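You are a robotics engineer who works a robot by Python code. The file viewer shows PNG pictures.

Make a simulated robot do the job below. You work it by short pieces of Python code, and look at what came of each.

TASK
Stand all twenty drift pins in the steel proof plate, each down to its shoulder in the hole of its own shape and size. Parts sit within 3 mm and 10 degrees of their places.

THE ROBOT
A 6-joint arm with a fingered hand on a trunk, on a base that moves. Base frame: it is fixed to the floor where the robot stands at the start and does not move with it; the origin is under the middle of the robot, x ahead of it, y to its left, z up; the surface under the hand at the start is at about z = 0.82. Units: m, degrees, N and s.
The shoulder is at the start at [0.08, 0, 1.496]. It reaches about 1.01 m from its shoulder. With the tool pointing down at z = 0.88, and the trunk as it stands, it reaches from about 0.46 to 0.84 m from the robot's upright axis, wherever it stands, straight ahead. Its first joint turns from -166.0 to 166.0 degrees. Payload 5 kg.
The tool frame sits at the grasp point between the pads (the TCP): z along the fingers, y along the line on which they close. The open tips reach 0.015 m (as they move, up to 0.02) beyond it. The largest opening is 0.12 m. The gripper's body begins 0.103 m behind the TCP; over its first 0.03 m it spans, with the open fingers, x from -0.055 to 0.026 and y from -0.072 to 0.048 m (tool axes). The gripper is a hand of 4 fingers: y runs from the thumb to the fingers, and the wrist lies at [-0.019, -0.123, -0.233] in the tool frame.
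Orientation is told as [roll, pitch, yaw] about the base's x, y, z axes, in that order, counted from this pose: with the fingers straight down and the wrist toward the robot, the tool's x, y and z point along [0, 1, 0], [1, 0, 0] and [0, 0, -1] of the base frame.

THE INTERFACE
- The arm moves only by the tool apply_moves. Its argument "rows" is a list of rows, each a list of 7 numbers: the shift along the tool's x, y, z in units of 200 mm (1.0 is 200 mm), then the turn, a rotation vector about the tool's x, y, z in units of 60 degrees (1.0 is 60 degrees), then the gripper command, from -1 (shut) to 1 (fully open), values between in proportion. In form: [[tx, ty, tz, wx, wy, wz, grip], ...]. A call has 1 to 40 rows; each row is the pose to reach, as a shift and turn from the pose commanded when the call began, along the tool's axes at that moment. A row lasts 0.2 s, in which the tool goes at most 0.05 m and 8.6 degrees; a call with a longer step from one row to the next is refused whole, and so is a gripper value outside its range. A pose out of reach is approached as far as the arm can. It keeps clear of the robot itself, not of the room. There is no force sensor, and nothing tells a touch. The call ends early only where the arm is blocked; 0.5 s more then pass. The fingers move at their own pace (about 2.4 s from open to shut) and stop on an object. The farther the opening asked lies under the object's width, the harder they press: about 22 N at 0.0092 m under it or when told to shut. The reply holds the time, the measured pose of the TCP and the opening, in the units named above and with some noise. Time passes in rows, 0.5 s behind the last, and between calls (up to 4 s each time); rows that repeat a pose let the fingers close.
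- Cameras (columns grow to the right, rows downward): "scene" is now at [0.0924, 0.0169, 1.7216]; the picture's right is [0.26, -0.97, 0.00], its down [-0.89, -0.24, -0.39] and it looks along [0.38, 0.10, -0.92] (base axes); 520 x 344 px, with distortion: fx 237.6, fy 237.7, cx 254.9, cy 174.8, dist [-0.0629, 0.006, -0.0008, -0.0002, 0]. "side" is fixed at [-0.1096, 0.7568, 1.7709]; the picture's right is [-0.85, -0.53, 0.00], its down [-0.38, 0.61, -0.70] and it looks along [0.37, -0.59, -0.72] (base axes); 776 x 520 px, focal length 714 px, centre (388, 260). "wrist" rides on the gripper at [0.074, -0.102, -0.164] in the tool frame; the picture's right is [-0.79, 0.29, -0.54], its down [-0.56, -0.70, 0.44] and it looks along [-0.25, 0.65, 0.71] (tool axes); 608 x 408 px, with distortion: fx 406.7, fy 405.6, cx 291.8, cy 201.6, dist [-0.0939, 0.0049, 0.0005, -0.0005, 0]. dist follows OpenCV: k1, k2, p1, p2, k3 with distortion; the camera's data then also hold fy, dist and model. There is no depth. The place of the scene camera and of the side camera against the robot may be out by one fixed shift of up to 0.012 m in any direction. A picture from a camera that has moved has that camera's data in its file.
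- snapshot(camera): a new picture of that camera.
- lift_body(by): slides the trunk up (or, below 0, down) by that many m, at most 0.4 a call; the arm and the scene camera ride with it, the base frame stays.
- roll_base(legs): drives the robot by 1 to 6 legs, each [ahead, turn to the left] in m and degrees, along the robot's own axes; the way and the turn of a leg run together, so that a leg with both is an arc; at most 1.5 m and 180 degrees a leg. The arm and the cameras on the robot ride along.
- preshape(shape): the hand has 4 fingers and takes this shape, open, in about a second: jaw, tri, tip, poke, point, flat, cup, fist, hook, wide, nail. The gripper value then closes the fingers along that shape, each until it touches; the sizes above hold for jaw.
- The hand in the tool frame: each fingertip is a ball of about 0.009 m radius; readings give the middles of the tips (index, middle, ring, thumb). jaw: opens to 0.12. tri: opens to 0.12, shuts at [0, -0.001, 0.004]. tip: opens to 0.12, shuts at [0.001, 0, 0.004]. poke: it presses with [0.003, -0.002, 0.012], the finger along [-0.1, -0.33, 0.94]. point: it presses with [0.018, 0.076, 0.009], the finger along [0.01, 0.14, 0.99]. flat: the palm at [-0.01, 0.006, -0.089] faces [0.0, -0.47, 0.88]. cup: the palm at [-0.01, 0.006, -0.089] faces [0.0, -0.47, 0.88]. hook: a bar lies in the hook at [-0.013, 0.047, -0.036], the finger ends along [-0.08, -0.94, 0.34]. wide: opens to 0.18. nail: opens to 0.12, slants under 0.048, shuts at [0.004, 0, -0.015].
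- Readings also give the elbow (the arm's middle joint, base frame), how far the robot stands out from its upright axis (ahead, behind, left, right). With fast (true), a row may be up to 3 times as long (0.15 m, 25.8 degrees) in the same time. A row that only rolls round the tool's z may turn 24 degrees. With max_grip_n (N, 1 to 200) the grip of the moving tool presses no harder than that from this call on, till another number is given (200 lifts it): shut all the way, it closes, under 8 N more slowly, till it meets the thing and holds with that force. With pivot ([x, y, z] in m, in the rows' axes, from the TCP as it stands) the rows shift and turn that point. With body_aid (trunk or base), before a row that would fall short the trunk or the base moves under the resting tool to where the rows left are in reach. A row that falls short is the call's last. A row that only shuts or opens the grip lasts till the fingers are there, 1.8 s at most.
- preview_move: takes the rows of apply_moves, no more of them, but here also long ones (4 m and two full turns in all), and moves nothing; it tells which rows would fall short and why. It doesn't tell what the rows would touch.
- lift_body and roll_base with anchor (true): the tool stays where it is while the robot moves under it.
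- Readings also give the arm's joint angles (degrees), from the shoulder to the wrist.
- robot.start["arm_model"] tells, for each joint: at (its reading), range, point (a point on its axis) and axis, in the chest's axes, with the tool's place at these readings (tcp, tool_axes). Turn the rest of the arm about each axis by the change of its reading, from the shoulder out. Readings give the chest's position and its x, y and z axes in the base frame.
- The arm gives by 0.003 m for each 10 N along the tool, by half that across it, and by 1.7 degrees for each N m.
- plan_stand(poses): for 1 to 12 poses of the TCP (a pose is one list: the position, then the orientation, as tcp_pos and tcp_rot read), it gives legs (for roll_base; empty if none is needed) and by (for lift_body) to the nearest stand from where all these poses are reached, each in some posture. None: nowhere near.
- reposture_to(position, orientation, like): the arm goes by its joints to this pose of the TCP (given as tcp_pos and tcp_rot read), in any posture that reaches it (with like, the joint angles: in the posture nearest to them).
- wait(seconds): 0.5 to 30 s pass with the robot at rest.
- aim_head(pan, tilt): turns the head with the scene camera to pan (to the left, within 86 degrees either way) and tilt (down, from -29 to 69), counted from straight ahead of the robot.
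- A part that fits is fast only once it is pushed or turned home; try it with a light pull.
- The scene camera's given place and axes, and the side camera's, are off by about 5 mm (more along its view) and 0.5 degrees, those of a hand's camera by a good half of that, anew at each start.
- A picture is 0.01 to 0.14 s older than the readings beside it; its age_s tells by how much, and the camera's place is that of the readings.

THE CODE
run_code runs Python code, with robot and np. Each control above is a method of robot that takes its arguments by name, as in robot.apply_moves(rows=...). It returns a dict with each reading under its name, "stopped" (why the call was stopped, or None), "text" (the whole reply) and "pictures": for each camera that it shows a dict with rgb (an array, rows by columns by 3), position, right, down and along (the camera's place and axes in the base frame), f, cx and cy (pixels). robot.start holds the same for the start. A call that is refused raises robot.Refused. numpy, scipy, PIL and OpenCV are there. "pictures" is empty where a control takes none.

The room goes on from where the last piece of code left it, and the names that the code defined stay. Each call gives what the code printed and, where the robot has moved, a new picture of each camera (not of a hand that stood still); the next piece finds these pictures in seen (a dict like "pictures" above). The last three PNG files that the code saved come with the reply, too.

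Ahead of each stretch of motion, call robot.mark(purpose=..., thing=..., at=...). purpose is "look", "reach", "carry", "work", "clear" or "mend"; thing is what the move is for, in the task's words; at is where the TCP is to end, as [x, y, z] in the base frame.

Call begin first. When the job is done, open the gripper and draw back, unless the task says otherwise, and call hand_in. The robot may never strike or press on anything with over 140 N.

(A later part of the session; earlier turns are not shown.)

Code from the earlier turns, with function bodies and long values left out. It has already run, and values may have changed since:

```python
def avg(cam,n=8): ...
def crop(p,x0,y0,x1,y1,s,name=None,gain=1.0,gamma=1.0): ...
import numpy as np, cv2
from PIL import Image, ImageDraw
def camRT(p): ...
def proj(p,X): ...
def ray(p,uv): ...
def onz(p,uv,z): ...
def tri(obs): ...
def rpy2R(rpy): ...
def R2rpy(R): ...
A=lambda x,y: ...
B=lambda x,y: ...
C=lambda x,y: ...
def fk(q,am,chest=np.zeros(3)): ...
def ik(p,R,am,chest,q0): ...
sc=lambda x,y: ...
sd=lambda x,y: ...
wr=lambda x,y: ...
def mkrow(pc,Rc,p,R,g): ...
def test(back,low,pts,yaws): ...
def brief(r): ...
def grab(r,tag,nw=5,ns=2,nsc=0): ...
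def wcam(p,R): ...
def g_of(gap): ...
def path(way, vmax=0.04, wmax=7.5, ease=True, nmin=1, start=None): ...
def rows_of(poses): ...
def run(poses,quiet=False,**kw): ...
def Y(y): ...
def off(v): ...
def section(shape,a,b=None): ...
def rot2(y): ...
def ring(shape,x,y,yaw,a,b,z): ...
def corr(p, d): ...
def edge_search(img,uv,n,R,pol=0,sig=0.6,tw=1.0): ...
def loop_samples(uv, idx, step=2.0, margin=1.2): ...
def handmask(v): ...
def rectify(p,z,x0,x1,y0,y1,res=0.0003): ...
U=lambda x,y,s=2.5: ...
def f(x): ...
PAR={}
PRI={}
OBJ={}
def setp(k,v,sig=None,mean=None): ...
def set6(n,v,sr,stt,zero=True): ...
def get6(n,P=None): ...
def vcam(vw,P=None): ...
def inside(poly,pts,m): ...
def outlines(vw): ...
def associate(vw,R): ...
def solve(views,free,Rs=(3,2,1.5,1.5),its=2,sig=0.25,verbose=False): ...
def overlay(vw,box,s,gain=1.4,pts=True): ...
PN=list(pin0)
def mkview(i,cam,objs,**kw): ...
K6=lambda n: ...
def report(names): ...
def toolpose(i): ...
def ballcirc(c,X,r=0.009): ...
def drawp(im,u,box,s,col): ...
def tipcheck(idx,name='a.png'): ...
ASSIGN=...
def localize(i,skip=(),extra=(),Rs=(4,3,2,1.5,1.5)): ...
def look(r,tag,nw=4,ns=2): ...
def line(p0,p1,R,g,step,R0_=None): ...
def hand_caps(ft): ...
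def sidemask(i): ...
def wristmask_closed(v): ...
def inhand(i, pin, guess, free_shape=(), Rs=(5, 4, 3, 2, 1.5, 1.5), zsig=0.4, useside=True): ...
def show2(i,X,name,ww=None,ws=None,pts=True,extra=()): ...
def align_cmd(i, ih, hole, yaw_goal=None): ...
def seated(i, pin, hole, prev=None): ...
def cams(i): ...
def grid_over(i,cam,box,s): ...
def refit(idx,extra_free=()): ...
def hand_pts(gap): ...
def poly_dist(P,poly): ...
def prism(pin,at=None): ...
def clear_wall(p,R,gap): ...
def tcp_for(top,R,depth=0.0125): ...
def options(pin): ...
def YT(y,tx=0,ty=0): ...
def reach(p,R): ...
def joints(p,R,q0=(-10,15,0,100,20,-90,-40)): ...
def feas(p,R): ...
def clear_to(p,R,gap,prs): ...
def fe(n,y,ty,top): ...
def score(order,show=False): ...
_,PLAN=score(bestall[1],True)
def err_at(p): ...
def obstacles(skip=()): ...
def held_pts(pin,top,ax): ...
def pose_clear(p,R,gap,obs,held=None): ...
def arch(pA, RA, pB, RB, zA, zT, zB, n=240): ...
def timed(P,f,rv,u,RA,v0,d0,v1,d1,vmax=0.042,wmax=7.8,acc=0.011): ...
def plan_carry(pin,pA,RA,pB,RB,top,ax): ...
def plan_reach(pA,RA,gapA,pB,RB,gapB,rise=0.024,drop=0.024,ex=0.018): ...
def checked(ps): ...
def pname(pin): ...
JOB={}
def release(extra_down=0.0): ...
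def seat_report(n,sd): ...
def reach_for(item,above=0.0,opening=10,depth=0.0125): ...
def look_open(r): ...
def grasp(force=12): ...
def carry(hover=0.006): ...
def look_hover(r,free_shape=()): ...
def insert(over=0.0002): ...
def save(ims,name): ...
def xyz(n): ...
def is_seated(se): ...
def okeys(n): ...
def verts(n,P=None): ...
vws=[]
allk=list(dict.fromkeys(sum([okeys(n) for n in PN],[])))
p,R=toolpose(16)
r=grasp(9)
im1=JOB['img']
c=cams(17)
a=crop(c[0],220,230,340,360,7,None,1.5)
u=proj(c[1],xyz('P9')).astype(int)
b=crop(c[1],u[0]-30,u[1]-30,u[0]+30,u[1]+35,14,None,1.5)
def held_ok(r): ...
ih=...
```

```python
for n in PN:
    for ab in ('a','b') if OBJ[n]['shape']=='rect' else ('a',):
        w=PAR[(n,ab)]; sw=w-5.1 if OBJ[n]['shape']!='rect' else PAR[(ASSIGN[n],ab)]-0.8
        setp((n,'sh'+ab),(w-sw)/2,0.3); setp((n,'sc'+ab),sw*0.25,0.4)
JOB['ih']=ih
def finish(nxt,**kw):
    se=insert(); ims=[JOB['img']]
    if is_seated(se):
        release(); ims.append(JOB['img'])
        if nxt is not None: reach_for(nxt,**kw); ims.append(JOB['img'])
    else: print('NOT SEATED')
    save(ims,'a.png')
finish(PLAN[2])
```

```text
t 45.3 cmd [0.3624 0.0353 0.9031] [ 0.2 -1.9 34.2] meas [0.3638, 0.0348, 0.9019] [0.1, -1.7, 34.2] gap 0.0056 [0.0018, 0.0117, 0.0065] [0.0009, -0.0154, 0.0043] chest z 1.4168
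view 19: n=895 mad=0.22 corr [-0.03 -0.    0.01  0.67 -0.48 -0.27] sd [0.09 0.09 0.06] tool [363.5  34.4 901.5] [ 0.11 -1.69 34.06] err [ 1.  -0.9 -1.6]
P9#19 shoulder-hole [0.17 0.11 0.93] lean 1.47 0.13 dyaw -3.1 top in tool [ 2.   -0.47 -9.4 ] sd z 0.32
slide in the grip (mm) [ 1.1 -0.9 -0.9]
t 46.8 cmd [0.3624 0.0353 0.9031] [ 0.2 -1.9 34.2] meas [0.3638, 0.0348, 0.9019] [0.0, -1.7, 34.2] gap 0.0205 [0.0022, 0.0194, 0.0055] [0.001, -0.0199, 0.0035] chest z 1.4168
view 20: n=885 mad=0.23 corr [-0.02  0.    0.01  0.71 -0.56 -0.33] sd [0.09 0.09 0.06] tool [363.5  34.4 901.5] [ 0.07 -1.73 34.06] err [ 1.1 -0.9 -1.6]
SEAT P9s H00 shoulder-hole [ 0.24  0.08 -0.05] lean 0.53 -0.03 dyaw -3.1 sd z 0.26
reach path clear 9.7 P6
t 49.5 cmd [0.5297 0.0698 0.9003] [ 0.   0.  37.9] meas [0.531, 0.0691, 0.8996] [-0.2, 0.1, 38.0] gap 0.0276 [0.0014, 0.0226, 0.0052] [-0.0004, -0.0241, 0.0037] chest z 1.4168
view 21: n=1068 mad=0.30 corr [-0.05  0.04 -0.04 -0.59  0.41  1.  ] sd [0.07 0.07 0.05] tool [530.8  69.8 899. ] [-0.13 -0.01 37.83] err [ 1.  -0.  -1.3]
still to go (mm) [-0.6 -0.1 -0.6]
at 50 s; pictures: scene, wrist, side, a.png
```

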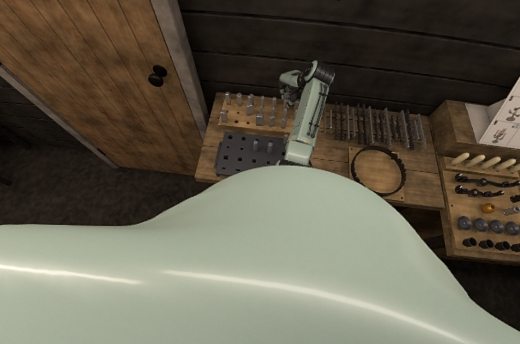

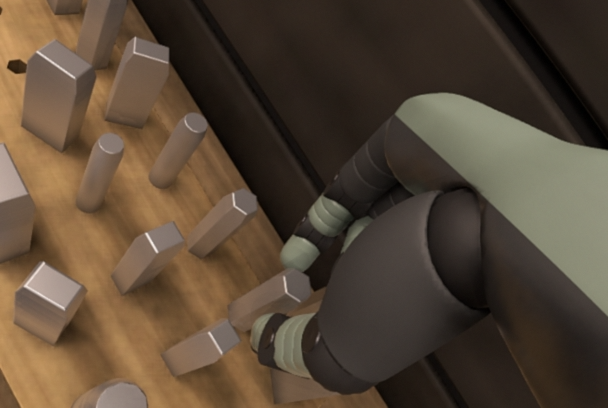

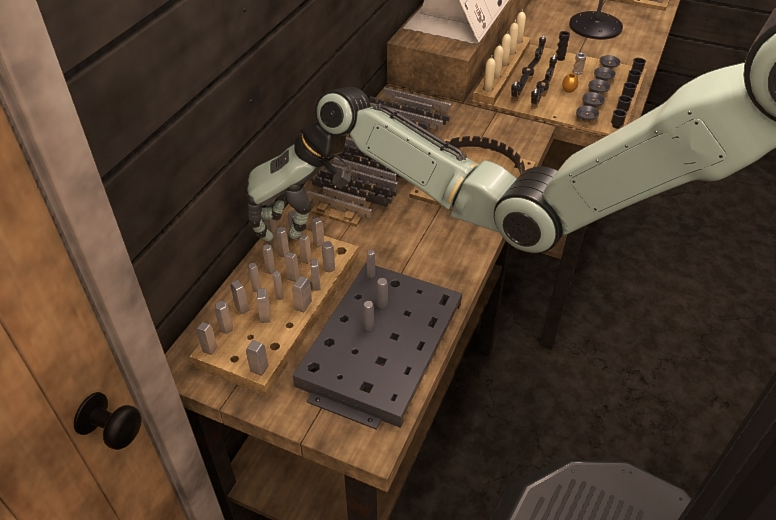

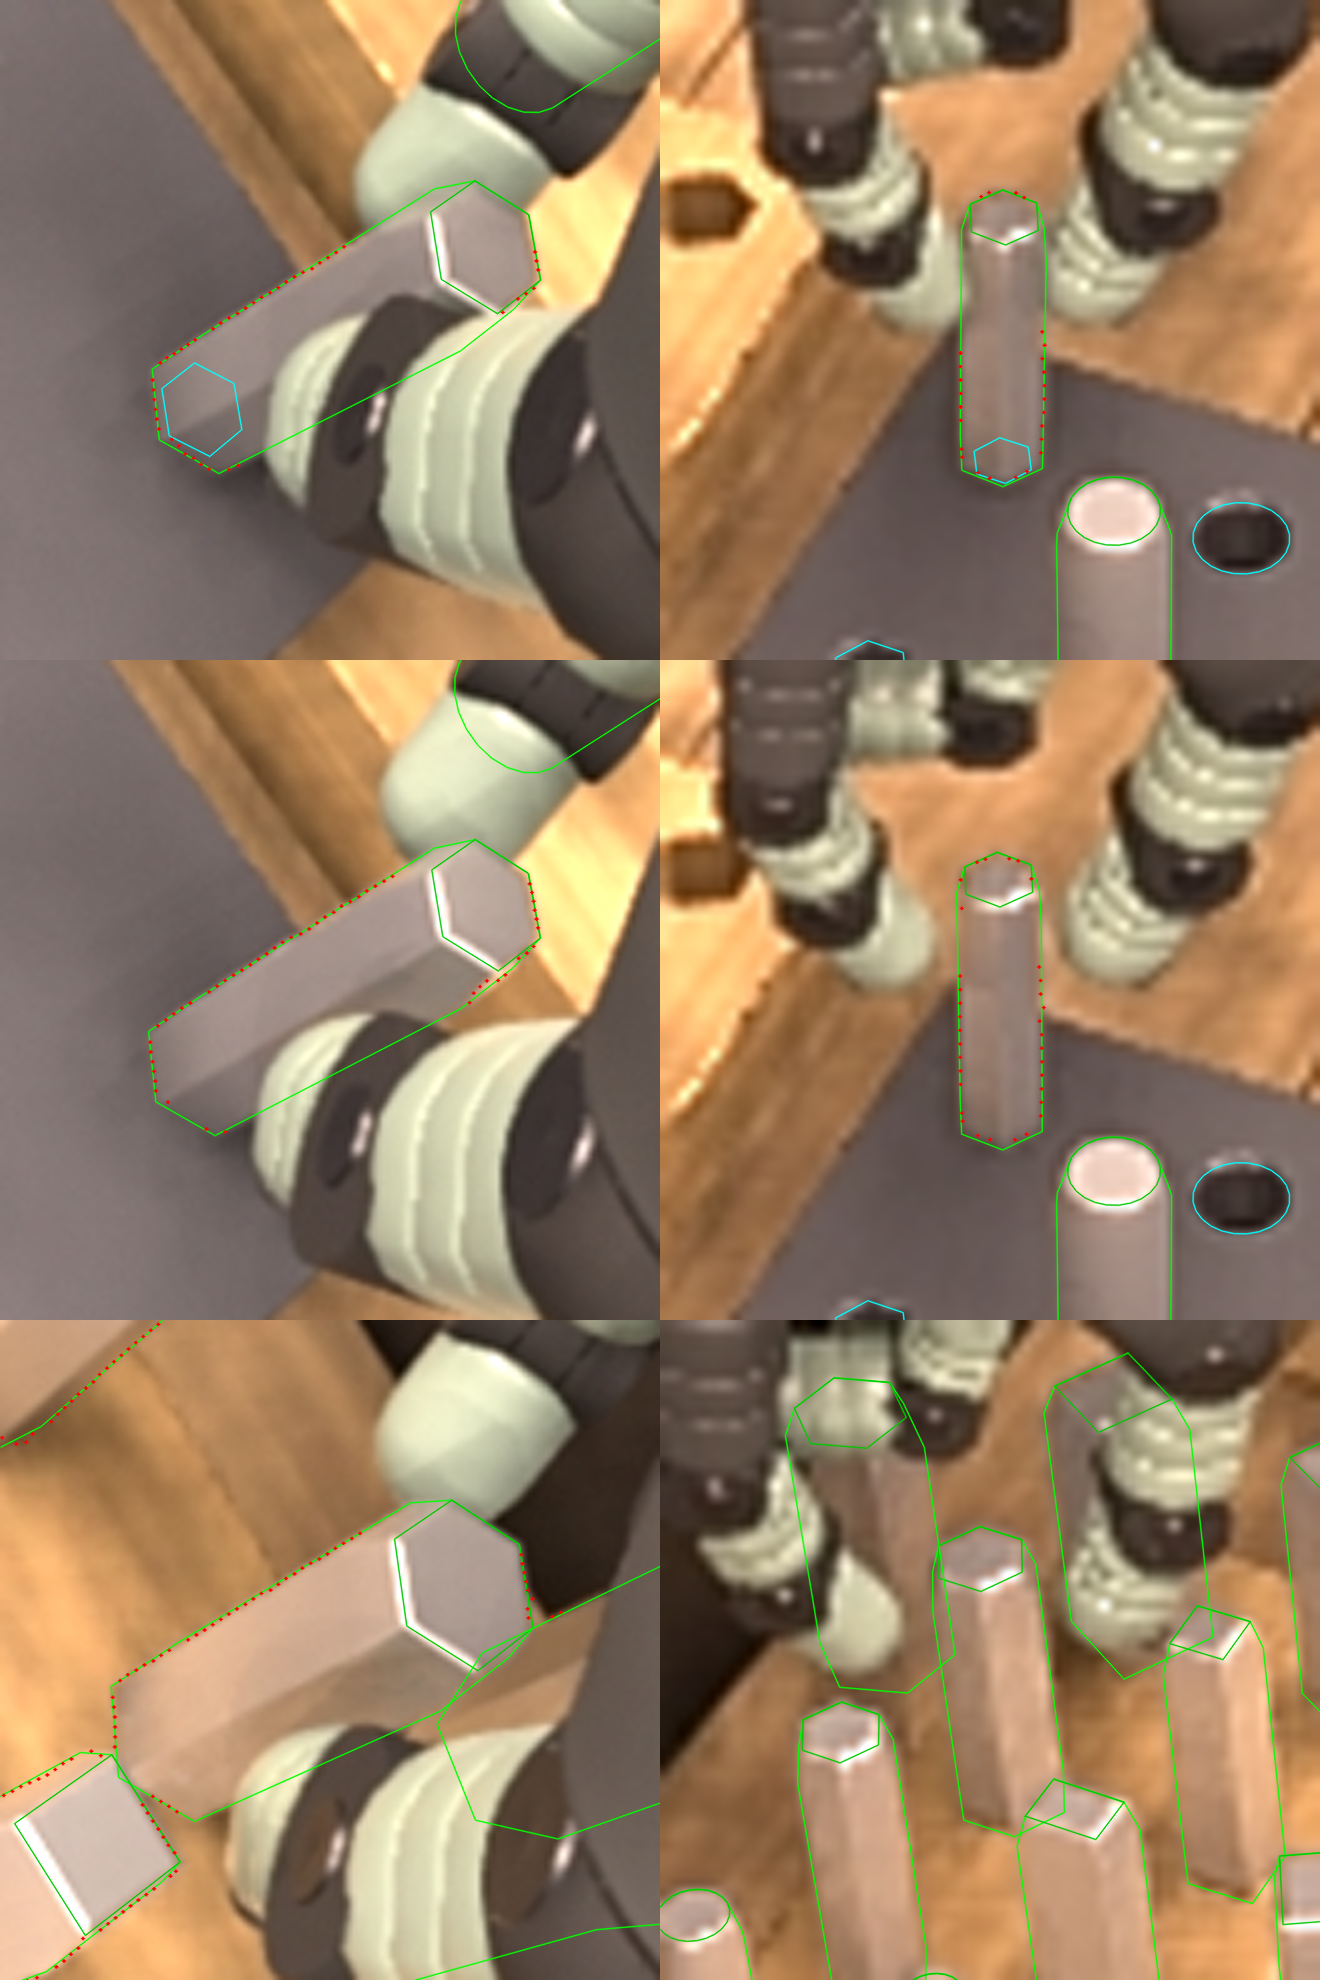

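```python
s8=open('lib8.py').read()
s8=s8.replace("(2,2,0.3,3 if OBJ[pin]['shape']!='round' else .01,2,2)","(2,2,0.3,0.8 if OBJ[pin]['shape']!='round' else .01,2,2)").replace("ERR=[]  #","#").replace("JOB={}\n","")
open('lib8.py','w').write(s8); exec(s8)
s6=open('lib6.py').read().replace("guess['yaw'],3 if","guess['yaw'],0.9 if"); open('lib6.py','w').write(s6); exec(s6)
def hover_ok():
    ih=JOB['ih']; w=ih['views'][0]; rr=np.concatenate([a['r'] for a in w['as']]); hole=ASSIGN[JOB['pin']]; d=(ih['tipw']-xyz(hole))*1e3
    _,_,dy=align_cmd(JOB['i'],ih,hole); n=ih['n']
    return len(rr)>=35 and np.median(np.abs(rr))*1.48<0.4 and 3<d[2]<10 and np.linalg.norm(d[:2])<6 and abs(dy)<4 and np.hypot(PAR[(n,'tx')],PAR[(n,'ty')])<4.5
def cycle(nxt,force=10,stop_at_hover=False,**kw):
    assert JOB['state']=='open' and np.linalg.norm(JOB['d'])<0.004
    r=grasp(force); ims=[JOB['img']]
    if not held_ok(r): save(ims,'b.png'); print('GRIP?'); return False
    carry(); ims.append(JOB['img']); save(ims,'b.png')
    if stop_at_hover or not hover_ok(): print('HOVER CHECK',hover_ok()); return False
    finish(nxt,**kw); return JOB['state'] in('open','released')
cycle(PLAN[3])
```

```text
t 51.2 cmd [0.5297 0.0698 0.9003] [ 0.   0.  37.9] meas [0.529, 0.0704, 0.8993] [-0.2, 0.1, 38.0] gap 0.0153 [0.0019, 0.0132, 0.0049] [-0.0002, -0.0175, 0.0028] chest z 1.4168
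view 22: n=1024 mad=0.28 corr [-0.07  0.01 -0.02 -0.3   1.28  1.18] sd [0.07 0.07 0.05] tool [530.6  70.  898.5] [-0.15  0.   37.81] err [ 0.9  0.1 -1.7]
GRIP gap 0.0153 top in tool [ 1.7 -0.7 -9. ] moved [-0.4  0.3  0.1] lean 0.1 -0.3 turned 0.3
tips minus width 12.5
carry path [0.036 0.04  0.998] clear 10.2 P18
t 54.3 cmd [0.3498 0.1429 0.936 ] [ 0.   0.  37.8] meas [0.3493, 0.1431, 0.933] [-0.2, 0.1, 38.0] gap 0.0148 [0.0019, 0.0132, 0.0049] [-0.0002, -0.0175, 0.0028] chest z 1.4168
view 23: n=618 mad=0.24 corr [-0.03 -0.01 -0.11  0.26 -1.15  0.42] sd [0.13 0.14 0.08] tool [349.9 143.6 933.7] [-0.13  0.11 37.83] err [ 0.1  0.7 -2.3]
P6@23 top [ 1.7 -0.8 -8.6] tip [ 1.98 -0.39 78.3 ] lean [0.18 0.27] yaw 1.2 world lean 0.09 0.14 n,mad [[59.0, 0.3], [36.0, 0.16]] sd [0.25 0.14 0.25 0.62 0.2  0.14]
HOVER tip-hole [-0.05  1.68  4.79] turn -1.3 shift [  0.2  -1.5 -32.3]
t 56.1 cmd [0.35   0.1414 0.9035] [-0.1  0.2 36.5] meas [0.35, 0.1427, 0.9014] [0.0, 0.2, 36.6] gap 0.0121 [0.0016, 0.0146, 0.0048] [0.0008, -0.0166, 0.0043] chest z 1.4168
view 24: n=646 mad=0.21 corr [-0.05  0.01 -0.02  0.23 -0.18  0.67] sd [0.1  0.11 0.06] tool [351.1 142.2 902.1] [-0.07  0.05 36.53] err [ 1.1  0.8 -1.4]
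P6#24 shoulder-hole [ 0.5  -0.1   0.71] lean -0.7 -0.88 dyaw -2.2 top in tool [ 2.16 -0.16 -8.58] sd z 0.26
slide in the grip (mm) [0.5 0.6 0. ]
t 57.8 cmd [0.35   0.1414 0.9035] [-0.1  0.2 36.5] meas [0.35, 0.1427, 0.9013] [0.0, 0.2, 36.6] gap 0.0207 [0.0014, 0.0215, 0.0061] [-0.0003, -0.0216, 0.0033] chest z 1.4168
view 25: n=641 mad=0.21 corr [-0.06  0.02 -0.02  0.21 -0.08  0.77] sd [0.11 0.12 0.06] tool [351.1 142.2 902. ] [-0.07 -0.   36.52] err [ 1.1  0.8 -1.5]
SEAT P6s H02 shoulder-hole [ 0.52 -0.05 -0.04] lean 0.61 0.17 dyaw -1.3 sd z 0.27
reach path clear 9.6 P5
t 60.4 cmd [0.5231 0.1173 0.9002] [ 0.   0.  37.5] meas [0.5234, 0.1174, 0.9001] [0.2, 0.0, 37.8] gap 0.0229 [0.001, 0.023, 0.0061] [0.0005, -0.0228, 0.0037] chest z 1.4168
view 26: n=915 mad=0.31 corr [-0.03 -0.07  0.06  0.14 -0.94  0.96] sd [0.07 0.08 0.05] tool [524.  117.6 898.2] [ 0.15 -0.11 37.69] err [ 0.9  0.3 -2. ]
still to go (mm) [-0.2 -0.3  0.3]
at 60 s; pictures: scene, wrist, side, b.png, a.png
```

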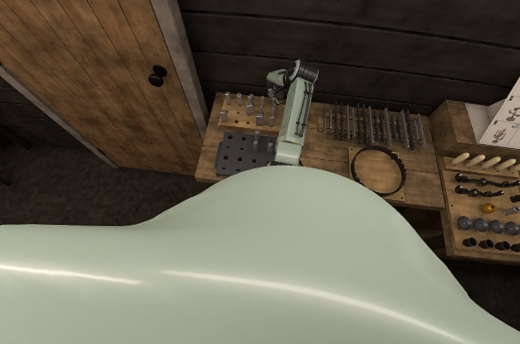

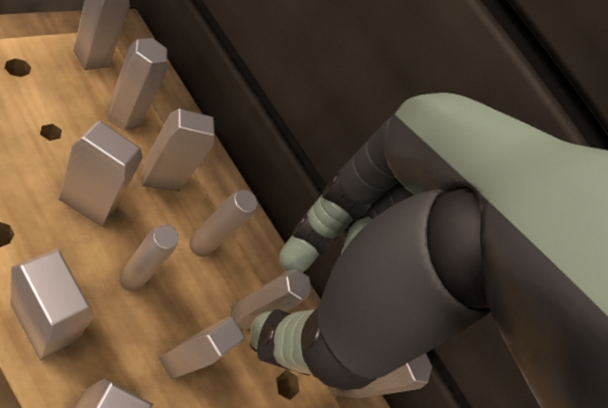

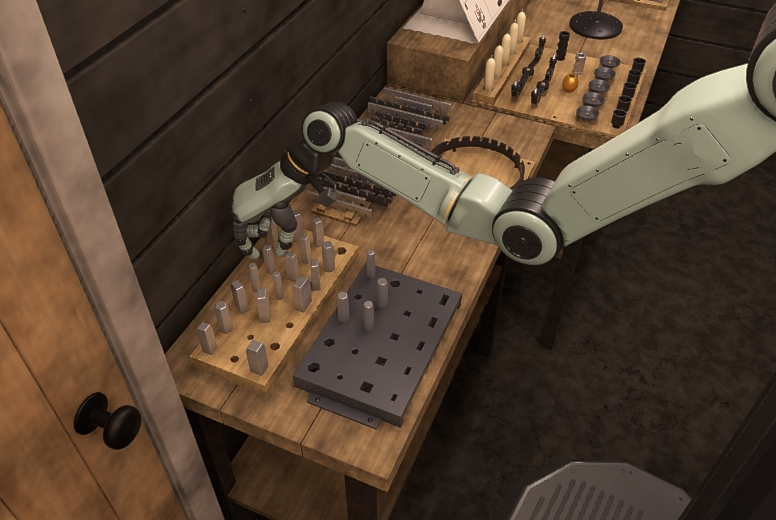

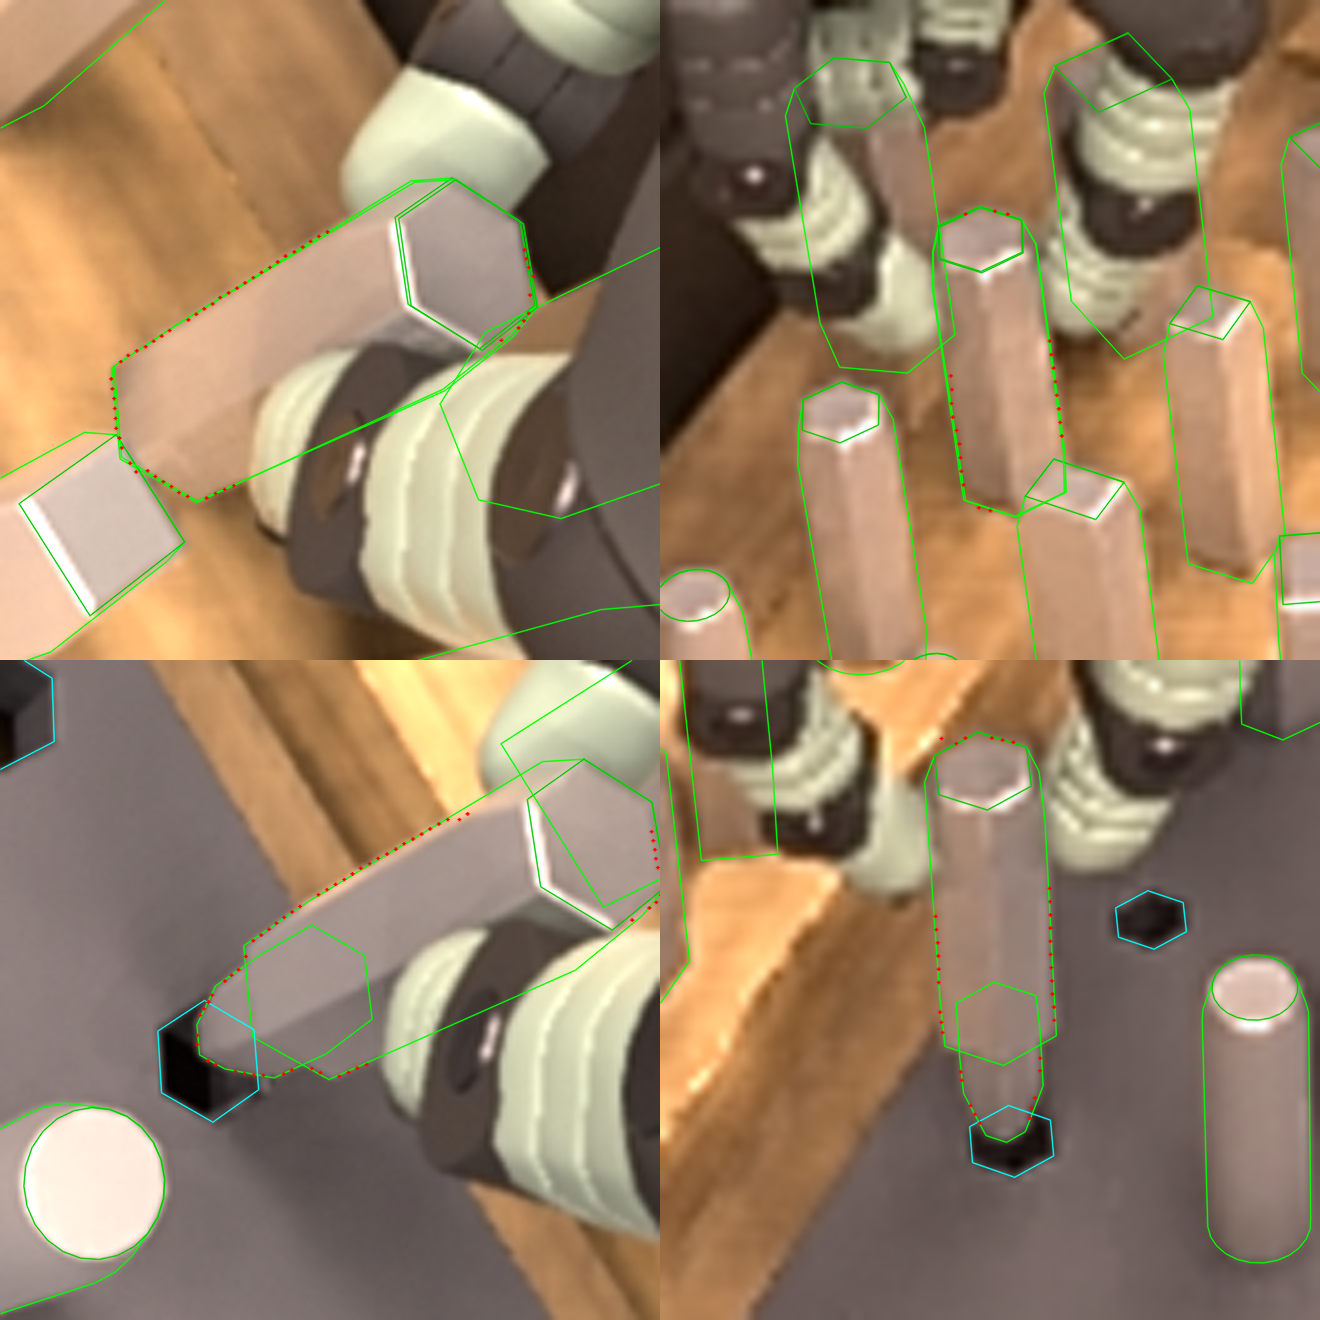

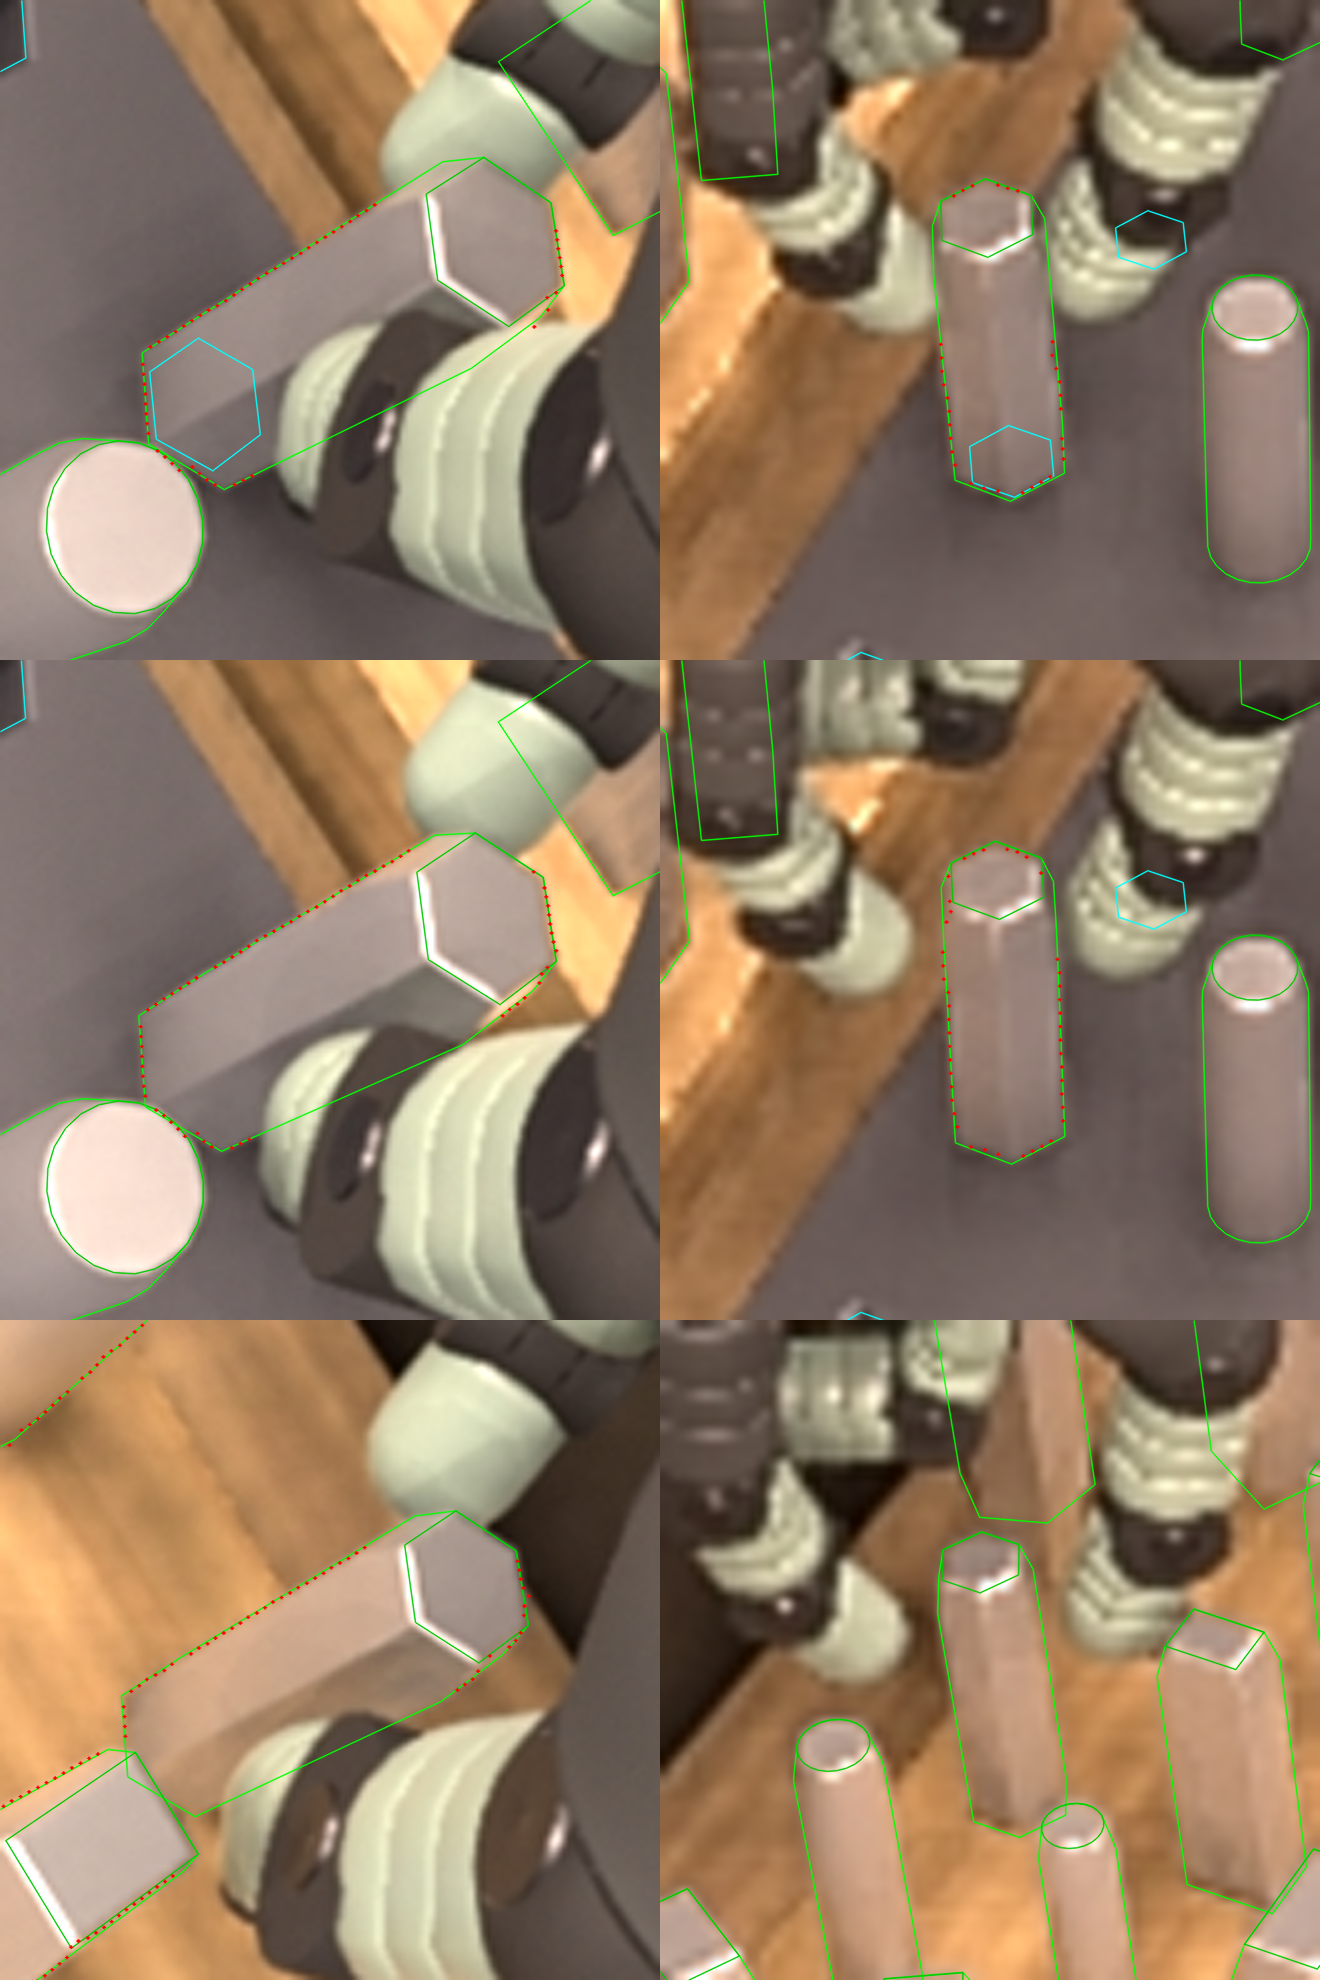

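```python
s6=open('lib6.py').read().replace("guess['yaw'],0.9 if","guess['yaw'],0.5 if"); open('lib6.py','w').write(s6); exec(s6)
import io, contextlib
def small(ims,name='a.png',f=0.42):
    ims=[cv2.resize(a,None,fx=f,fy=f,interpolation=cv2.INTER_AREA) for a in ims]
    if len(ims)%2: ims.append(np.zeros_like(ims[0]))
    Image.fromarray(np.vstack([np.hstack(ims[k:k+2]) for k in range(0,len(ims),2)])).save(name)
def finish(nxt,ims=None,**kw):
    ims=ims or []
    try:
        se=insert()
        if is_seated(se):
            release(); ims.append(JOB['img'])
            if nxt is not None: reach_for(nxt,**kw); ims.append(JOB['img'])
        else: ims.append(JOB['img']); print('NOT SEATED')
    finally: small(ims)
def cycle(nxt,force=10,stop_at_hover=False,**kw):
    assert JOB['state']=='open' and np.linalg.norm(JOB['d'])<0.004
    r=grasp(force); ims=[JOB['img']]
    if not held_ok(r): save(ims,'b.png'); print('GRIP?'); return False
    carry(); ims.append(JOB['img'])
    if stop_at_hover or not hover_ok(): print('HOVER CHECK',hover_ok()); save(ims[1:],'b.png'); return False
    finish(nxt,ims,**kw); return JOB['state'] in('open','released')
@contextlib.contextmanager
def terse():
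    b=io.StringIO()
    try:
        with contextlib.redirect_stdout(b): yield
    finally:
        for l in b.getvalue().split('\n'):
            if l.startswith('t '): continue
            if l.startswith('view '): l=l[:l.index(' corr')]+' '+l[l.index('tool'):]
            if l: print(l)
with terse(): cycle(PLAN[4])
```

```text
view 27: n=885 mad=0.30 tool [523.8 117.6 897.8] [ 0.13 -0.13 37.68] err [ 0.7  0.3 -2.4]
GRIP gap 0.0111 top in tool [ 1.3  0.2 -9.7] moved [0.2 0.4 0.1] lean -0.5 -0.7 turned 1.1
tips minus width 13.6
carry path [0.07  0.004 1.002] clear 12.2 P12
view 28: n=877 mad=0.21 tool [357.5  88.8 933.2] [ 0.25  0.01 37.69] err [ 0.7 -1.1 -2.3]
P5@28 top [  2.07  -0.12 -10.15] tip [ 1.76 -2.38 76.72] lean [-0.2  -1.49] yaw 1.0 world lean -1.21 -0.87 n,mad [[56.0, 0.22], [31.0, 0.18]] sd [0.21 0.13 0.23 0.44 0.15 0.12]
HOVER tip-hole [-1.4  -0.36  5.84] turn -0.9 shift [ -0.2  -0.8 -33.3]
view 29: n=901 mad=0.23 tool [356.9  88.8 900.3] [ 0.21 -1.42 36.85] err [ 0.3 -0.2 -1.6]
P5#29 shoulder-hole [0.04 0.08 0.72] lean 0.6 -1.19 dyaw 0.3 top in tool [  2.5    0.01 -10.38] sd z 0.32
slide in the grip (mm) [ 0.4  0.1 -0.2]
view 30: n=895 mad=0.24 tool [356.9  88.9 900.8] [ 0.19 -1.43 36.87] err [ 0.3 -0.1 -1.1]
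SEAT P5s H01 shoulder-hole [0.04 0.12 0.42] lean 0.56 -0.03 dyaw 0.5 sd z 0.24
reach path clear 10.4 P2
view 31: n=319 mad=0.24 tool [504.5 260.  899.4] [-0.04  0.04 37.52] err [ 0.4  0.  -1.2]
still to go (mm) [-0.2  0.4 -1.1]
at 71 s; pictures: scene, wrist, side, a.png
```

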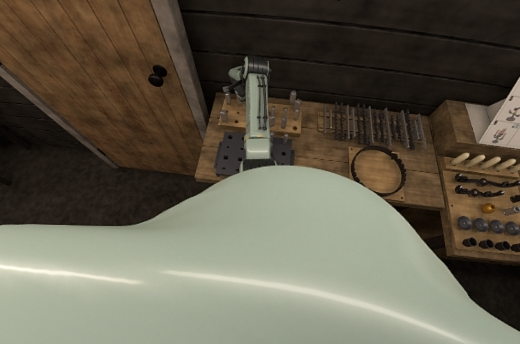

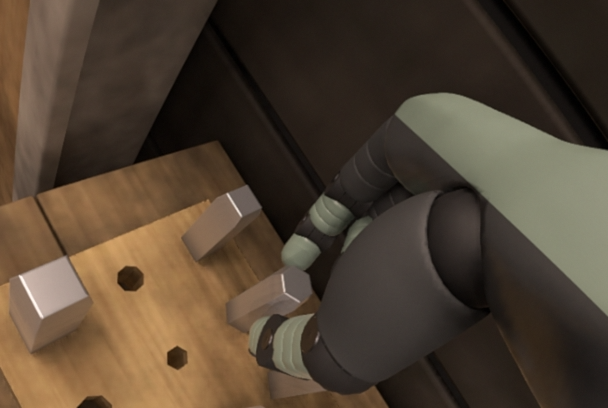

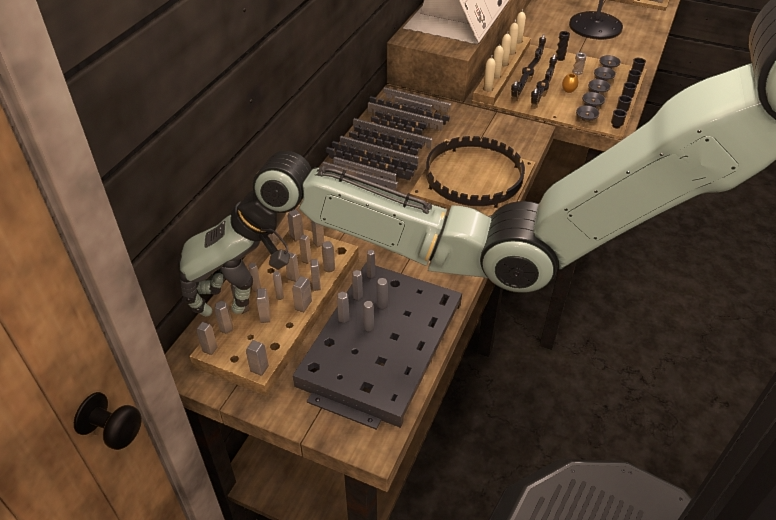

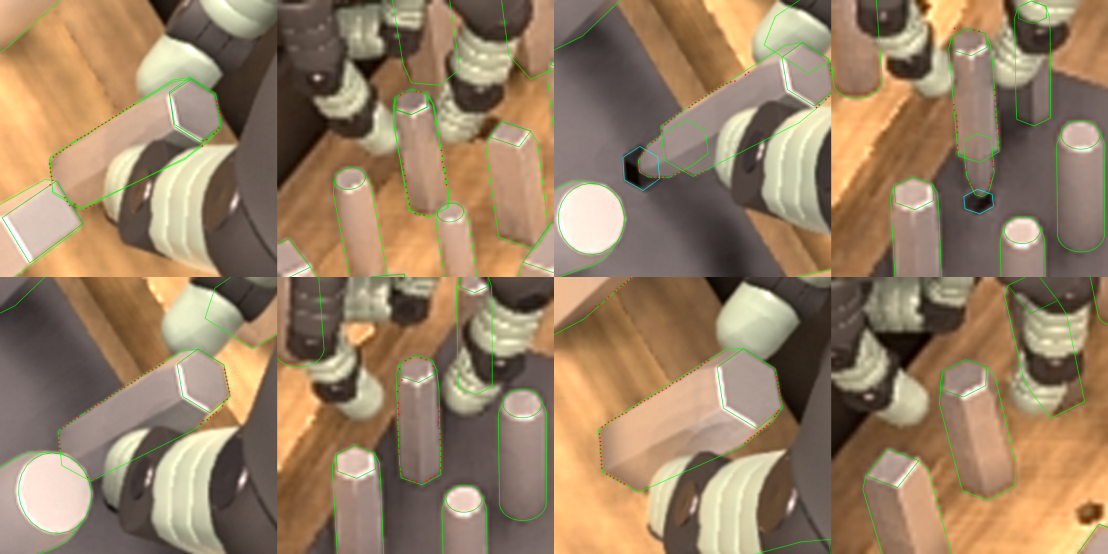

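```python
with terse(): cycle(PLAN[5],force=11)
```

```text
view 32: n=258 mad=0.19 tool [504.2 260.9 898.3] [-0.07 -0.1  37.46] err [ 0.3  0.5 -1.3]
GRIP gap 0.0149 top in tool [ 0.2  0.7 -9. ] moved [ 1.1  0.2 -0.1] lean -0.3 -0.3 turned -0.4
tips minus width 12.6
carry path [0.036 0.004 0.954] clear 8.9 P10
view 33: n=413 mad=0.24 tool [342.1 196.5 935.3] [ 0.02 -0.07 37.9 ] err [ 1.  -0.2 -1.2]
P2@33 top [ 0.77  1.   -9.19] tip [ 0.63 -0.96 77.69] lean [-0.09 -1.29] yaw 1.3 world lean -0.92 -0.8 n,mad [[66.0, 0.24], [38.0, 0.21]] sd [0.19 0.14 0.21 0.4  0.13 0.13]
HOVER tip-hole [-0.05 -0.18  6.94] turn -1.4 shift [ -1.2  -0.9 -34.5]
view 34: n=444 mad=0.25 tool [340.6 196.3 900.4] [ 0.04 -1.23 36.42] err [ 0.7  0.6 -1.4]
P2#34 shoulder-hole [0.32 0.18 0.29] lean 1.34 -0.37 dyaw 0.7 top in tool [ 1.09  0.29 -9.87] sd z 0.33
slide in the grip (mm) [ 0.3 -0.7 -0.7]
view 35: n=441 mad=0.24 tool [340.5 196.3 900.3] [ 0.04 -1.23 36.43] err [ 0.6  0.5 -1.4]
SEAT P2s H03 shoulder-hole [ 0.34  0.06 -0.31] lean 0.86 0.05 dyaw 0.9 sd z 0.26
reach path clear 7.6 P2s
view 36: n=806 mad=0.23 tool [432.5 105.  898.3] [ 0.1   0.09 38.34] err [ 0.5 -0.  -1.8]
still to go (mm) [ 0.  -0.2 -0. ]
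at 81 s; pictures: scene, wrist, side, a.png
```

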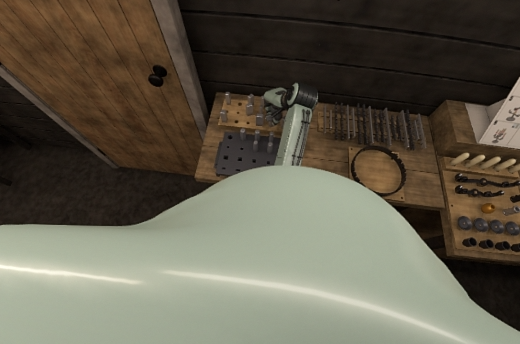

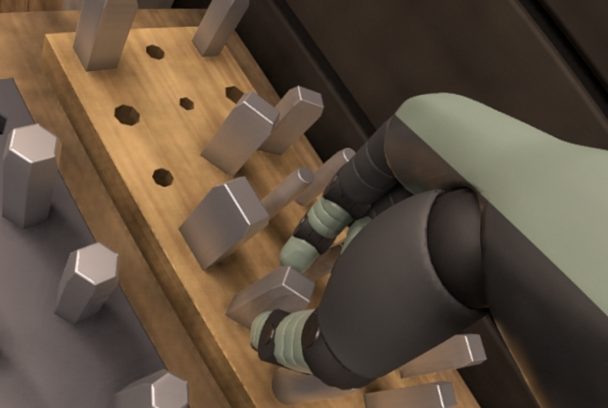

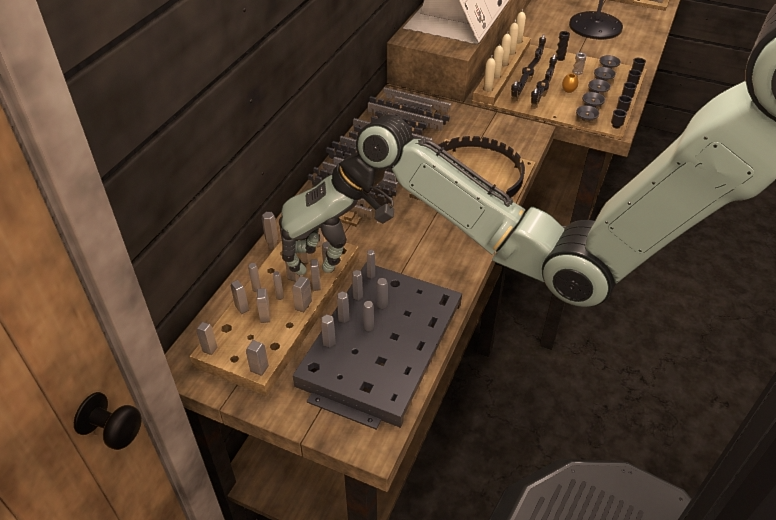

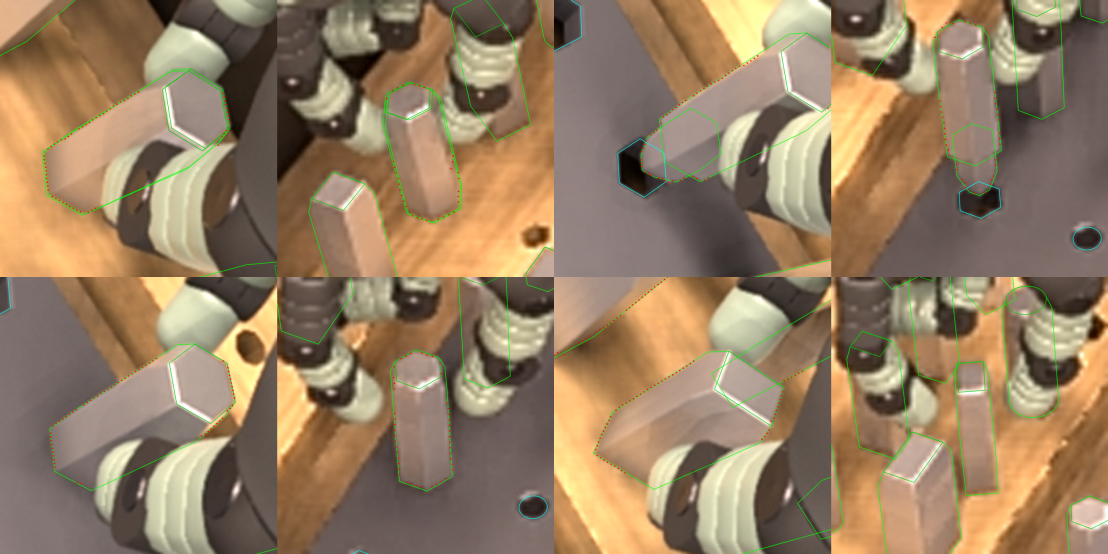

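```python
with terse():
    cycle(PLAN[6],force=10,stop_at_hover=True)
def shank_fit():
    pin=JOB['pin']; ih=JOB['ih']; ks=[k for k in okeys(ih['n']) if isinstance(k,tuple) and k[1][:2] in('sh','sc')]
    ih=inhand(JOB['i'],pin,dict(top=JOB['top'],yaw=JOB['yaw'],lean=ih['lean']),free_shape=ks,Rs=(2,1.5,1.5),zsig=0.5); JOB['ih']=ih
    for ab in 'ab':
        if (pin,'sh'+ab) in PAR: print(ab,'shank',round(PAR[(pin,ab)]-2*PAR[(pin,'sh'+ab)],2),'tip',round(PAR[(pin,ab)]-2*PAR[(pin,'sh'+ab)]-2*PAR[(pin,'sc'+ab)],2),'hole',round(PAR[(ASSIGN[pin],ab)],2))
    print('tip-hole',(ih['tipw']-xyz(ASSIGN[pin]))*1e3)
    a=overlay(ih['views'][0],(195,255,325,360),7,1.7); u=proj(vcam(ih['views'][1]),xyz(ASSIGN[pin])+[0,0,0.04]).astype(int); b=overlay(ih['views'][1],(u[0]-20,u[1]-25,u[0]+20,u[1]+24),15,1.7)
    Image.fromarray(np.hstack([a,b])).save('b.png')
shank_fit()
```

```text
view 37: n=756 mad=0.22 tool [432.6 105.  898.1] [ 0.08  0.05 38.3 ] err [ 0.6  0.  -2. ]
GRIP gap 0.0081 top in tool [ 1.3 -0.4 -9.2] moved [-0.2  0.1  0.1] lean -0.3 -0.3 turned 1.0
tips minus width 15.5
carry path [0.07  0.004 1.002] clear 10.1 P8s
view 38: n=594 mad=0.25 tool [203.7 176.5 934.3] [-0.19 -0.06  7.83] err [-1.1 -0.8 -1.4]
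P18@38 top [ 1.97 -0.78 -9.2 ] tip [ 0.64 -2.51 77.68] lean [-0.88 -1.14] yaw 0.9 world lean -0.92 -1.2 n,mad [[60.0, 0.12], [29.0, 0.4]] sd [0.37 0.17 0.35 0.47 0.23 0.13]
HOVER tip-hole [-2.76 -1.35  6.04] turn -0.9 shift [  1.5  -0.3 -33.6]
HOVER CHECK True
P18@38 top [ 2.02 -0.81 -9.26] tip [ 0.51 -2.35 77.61] lean [-1.   -1.01] yaw 0.9 world lean -0.78 -1.3 n,mad [[59.0, 0.11], [30.0, 0.4]] sd [0.41 0.17 0.35 0.47 0.36 0.16]
a shank 6.86 tip 3.76 hole 7.7
b shank 14.92 tip 8.06 hole 15.74
tip-hole [-2.58   -1.4571  6.1056]
at 85 s; pictures: scene, wrist, side, b.png
```

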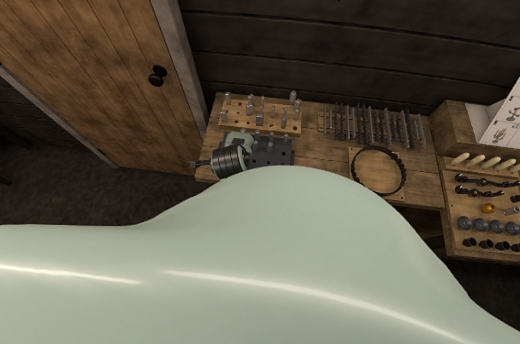

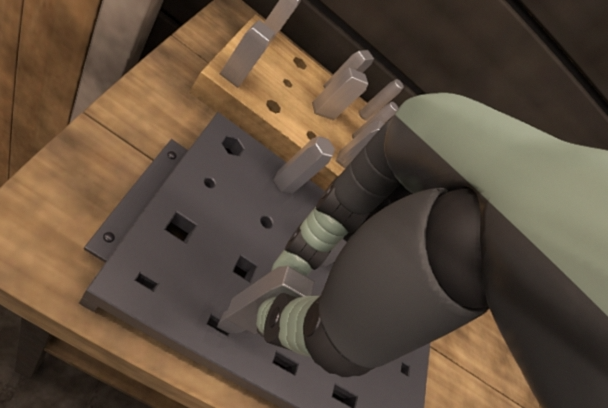

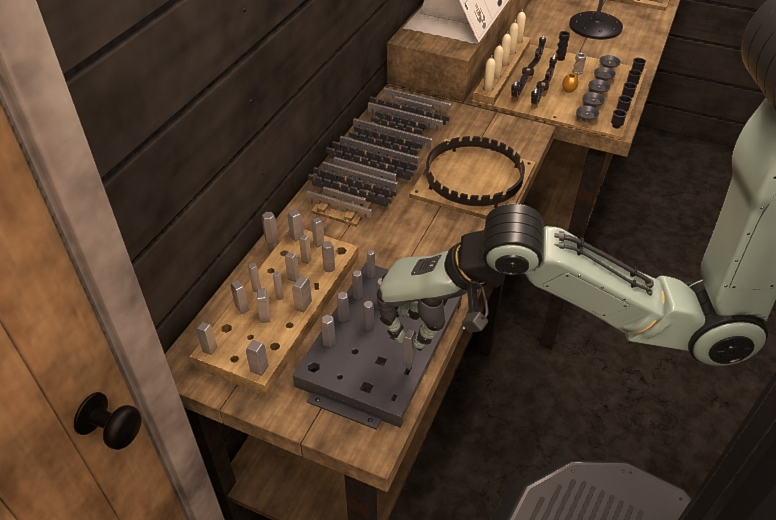

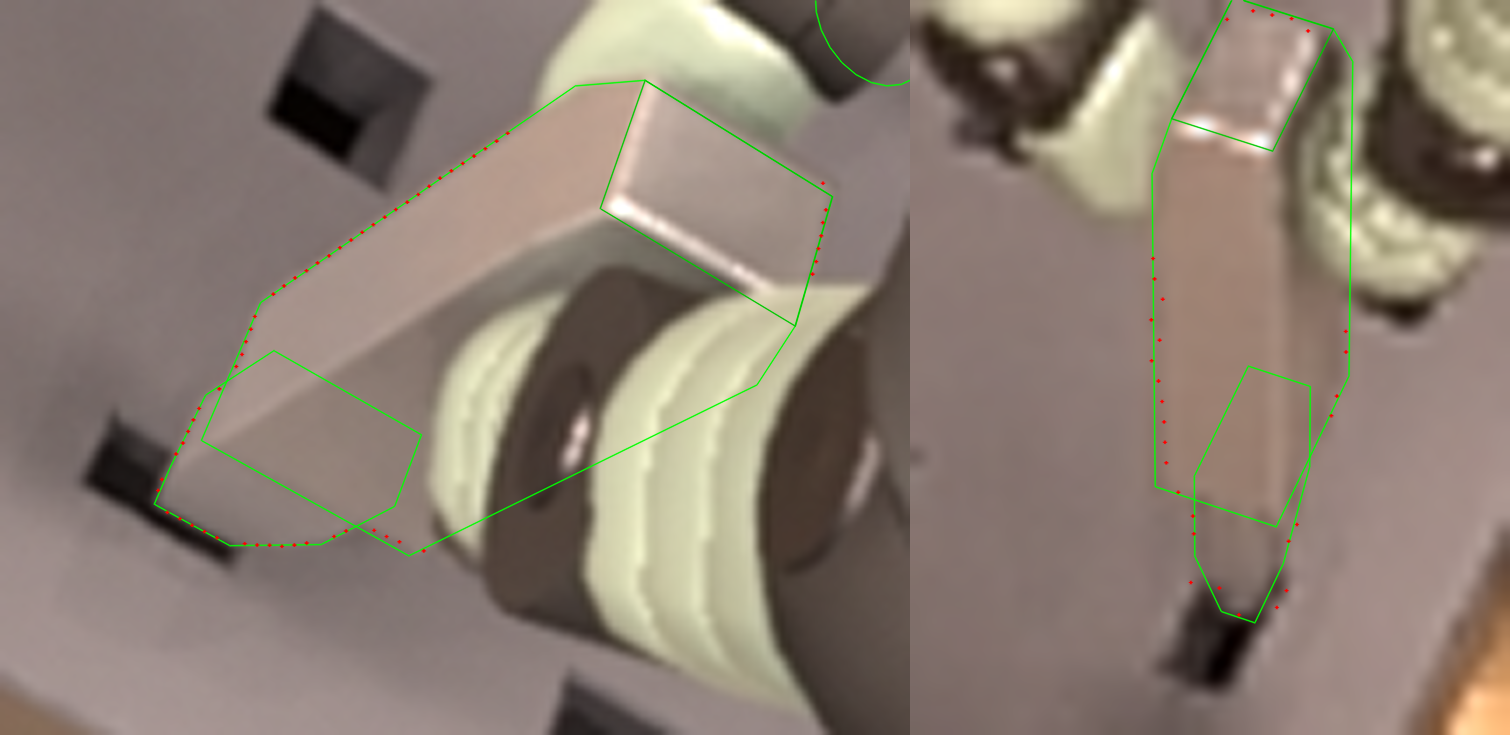

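```python
with terse(): finish(PLAN[6],opening=9)
```

```text
view 39: n=579 mad=0.24 tool [205.5 176.6 900.6] [ 0.94 -0.9   6.85] err [-0.8 -0.4 -1.4]
P18#39 shoulder-hole [ 0.44 -0.01  0.54] lean -0.07 -0.65 dyaw 1.2 top in tool [ 2.18 -0.6  -9.95] sd z 0.39
slide in the grip (mm) [ 0.2  0.2 -0.7]
view 40: n=580 mad=0.24 tool [205.5 176.7 901.1] [ 0.97 -0.96  6.85] err [-0.8 -0.3 -0.8]
SEAT P18s H33 shoulder-hole [-0.28  0.13  0.41] lean 0.38 -0.44 dyaw 0.6 sd z 0.34
reach path clear 8.6 P7
view 41: n=258 mad=0.26 tool [536.4  22.1 899.7] [  0.24   0.06 -22.55] err [ 1.7  0.3 -0.6]
still to go (mm) [-1.  -0.3 -1.1]
at 92 s; pictures: scene, wrist, side, a.png
```

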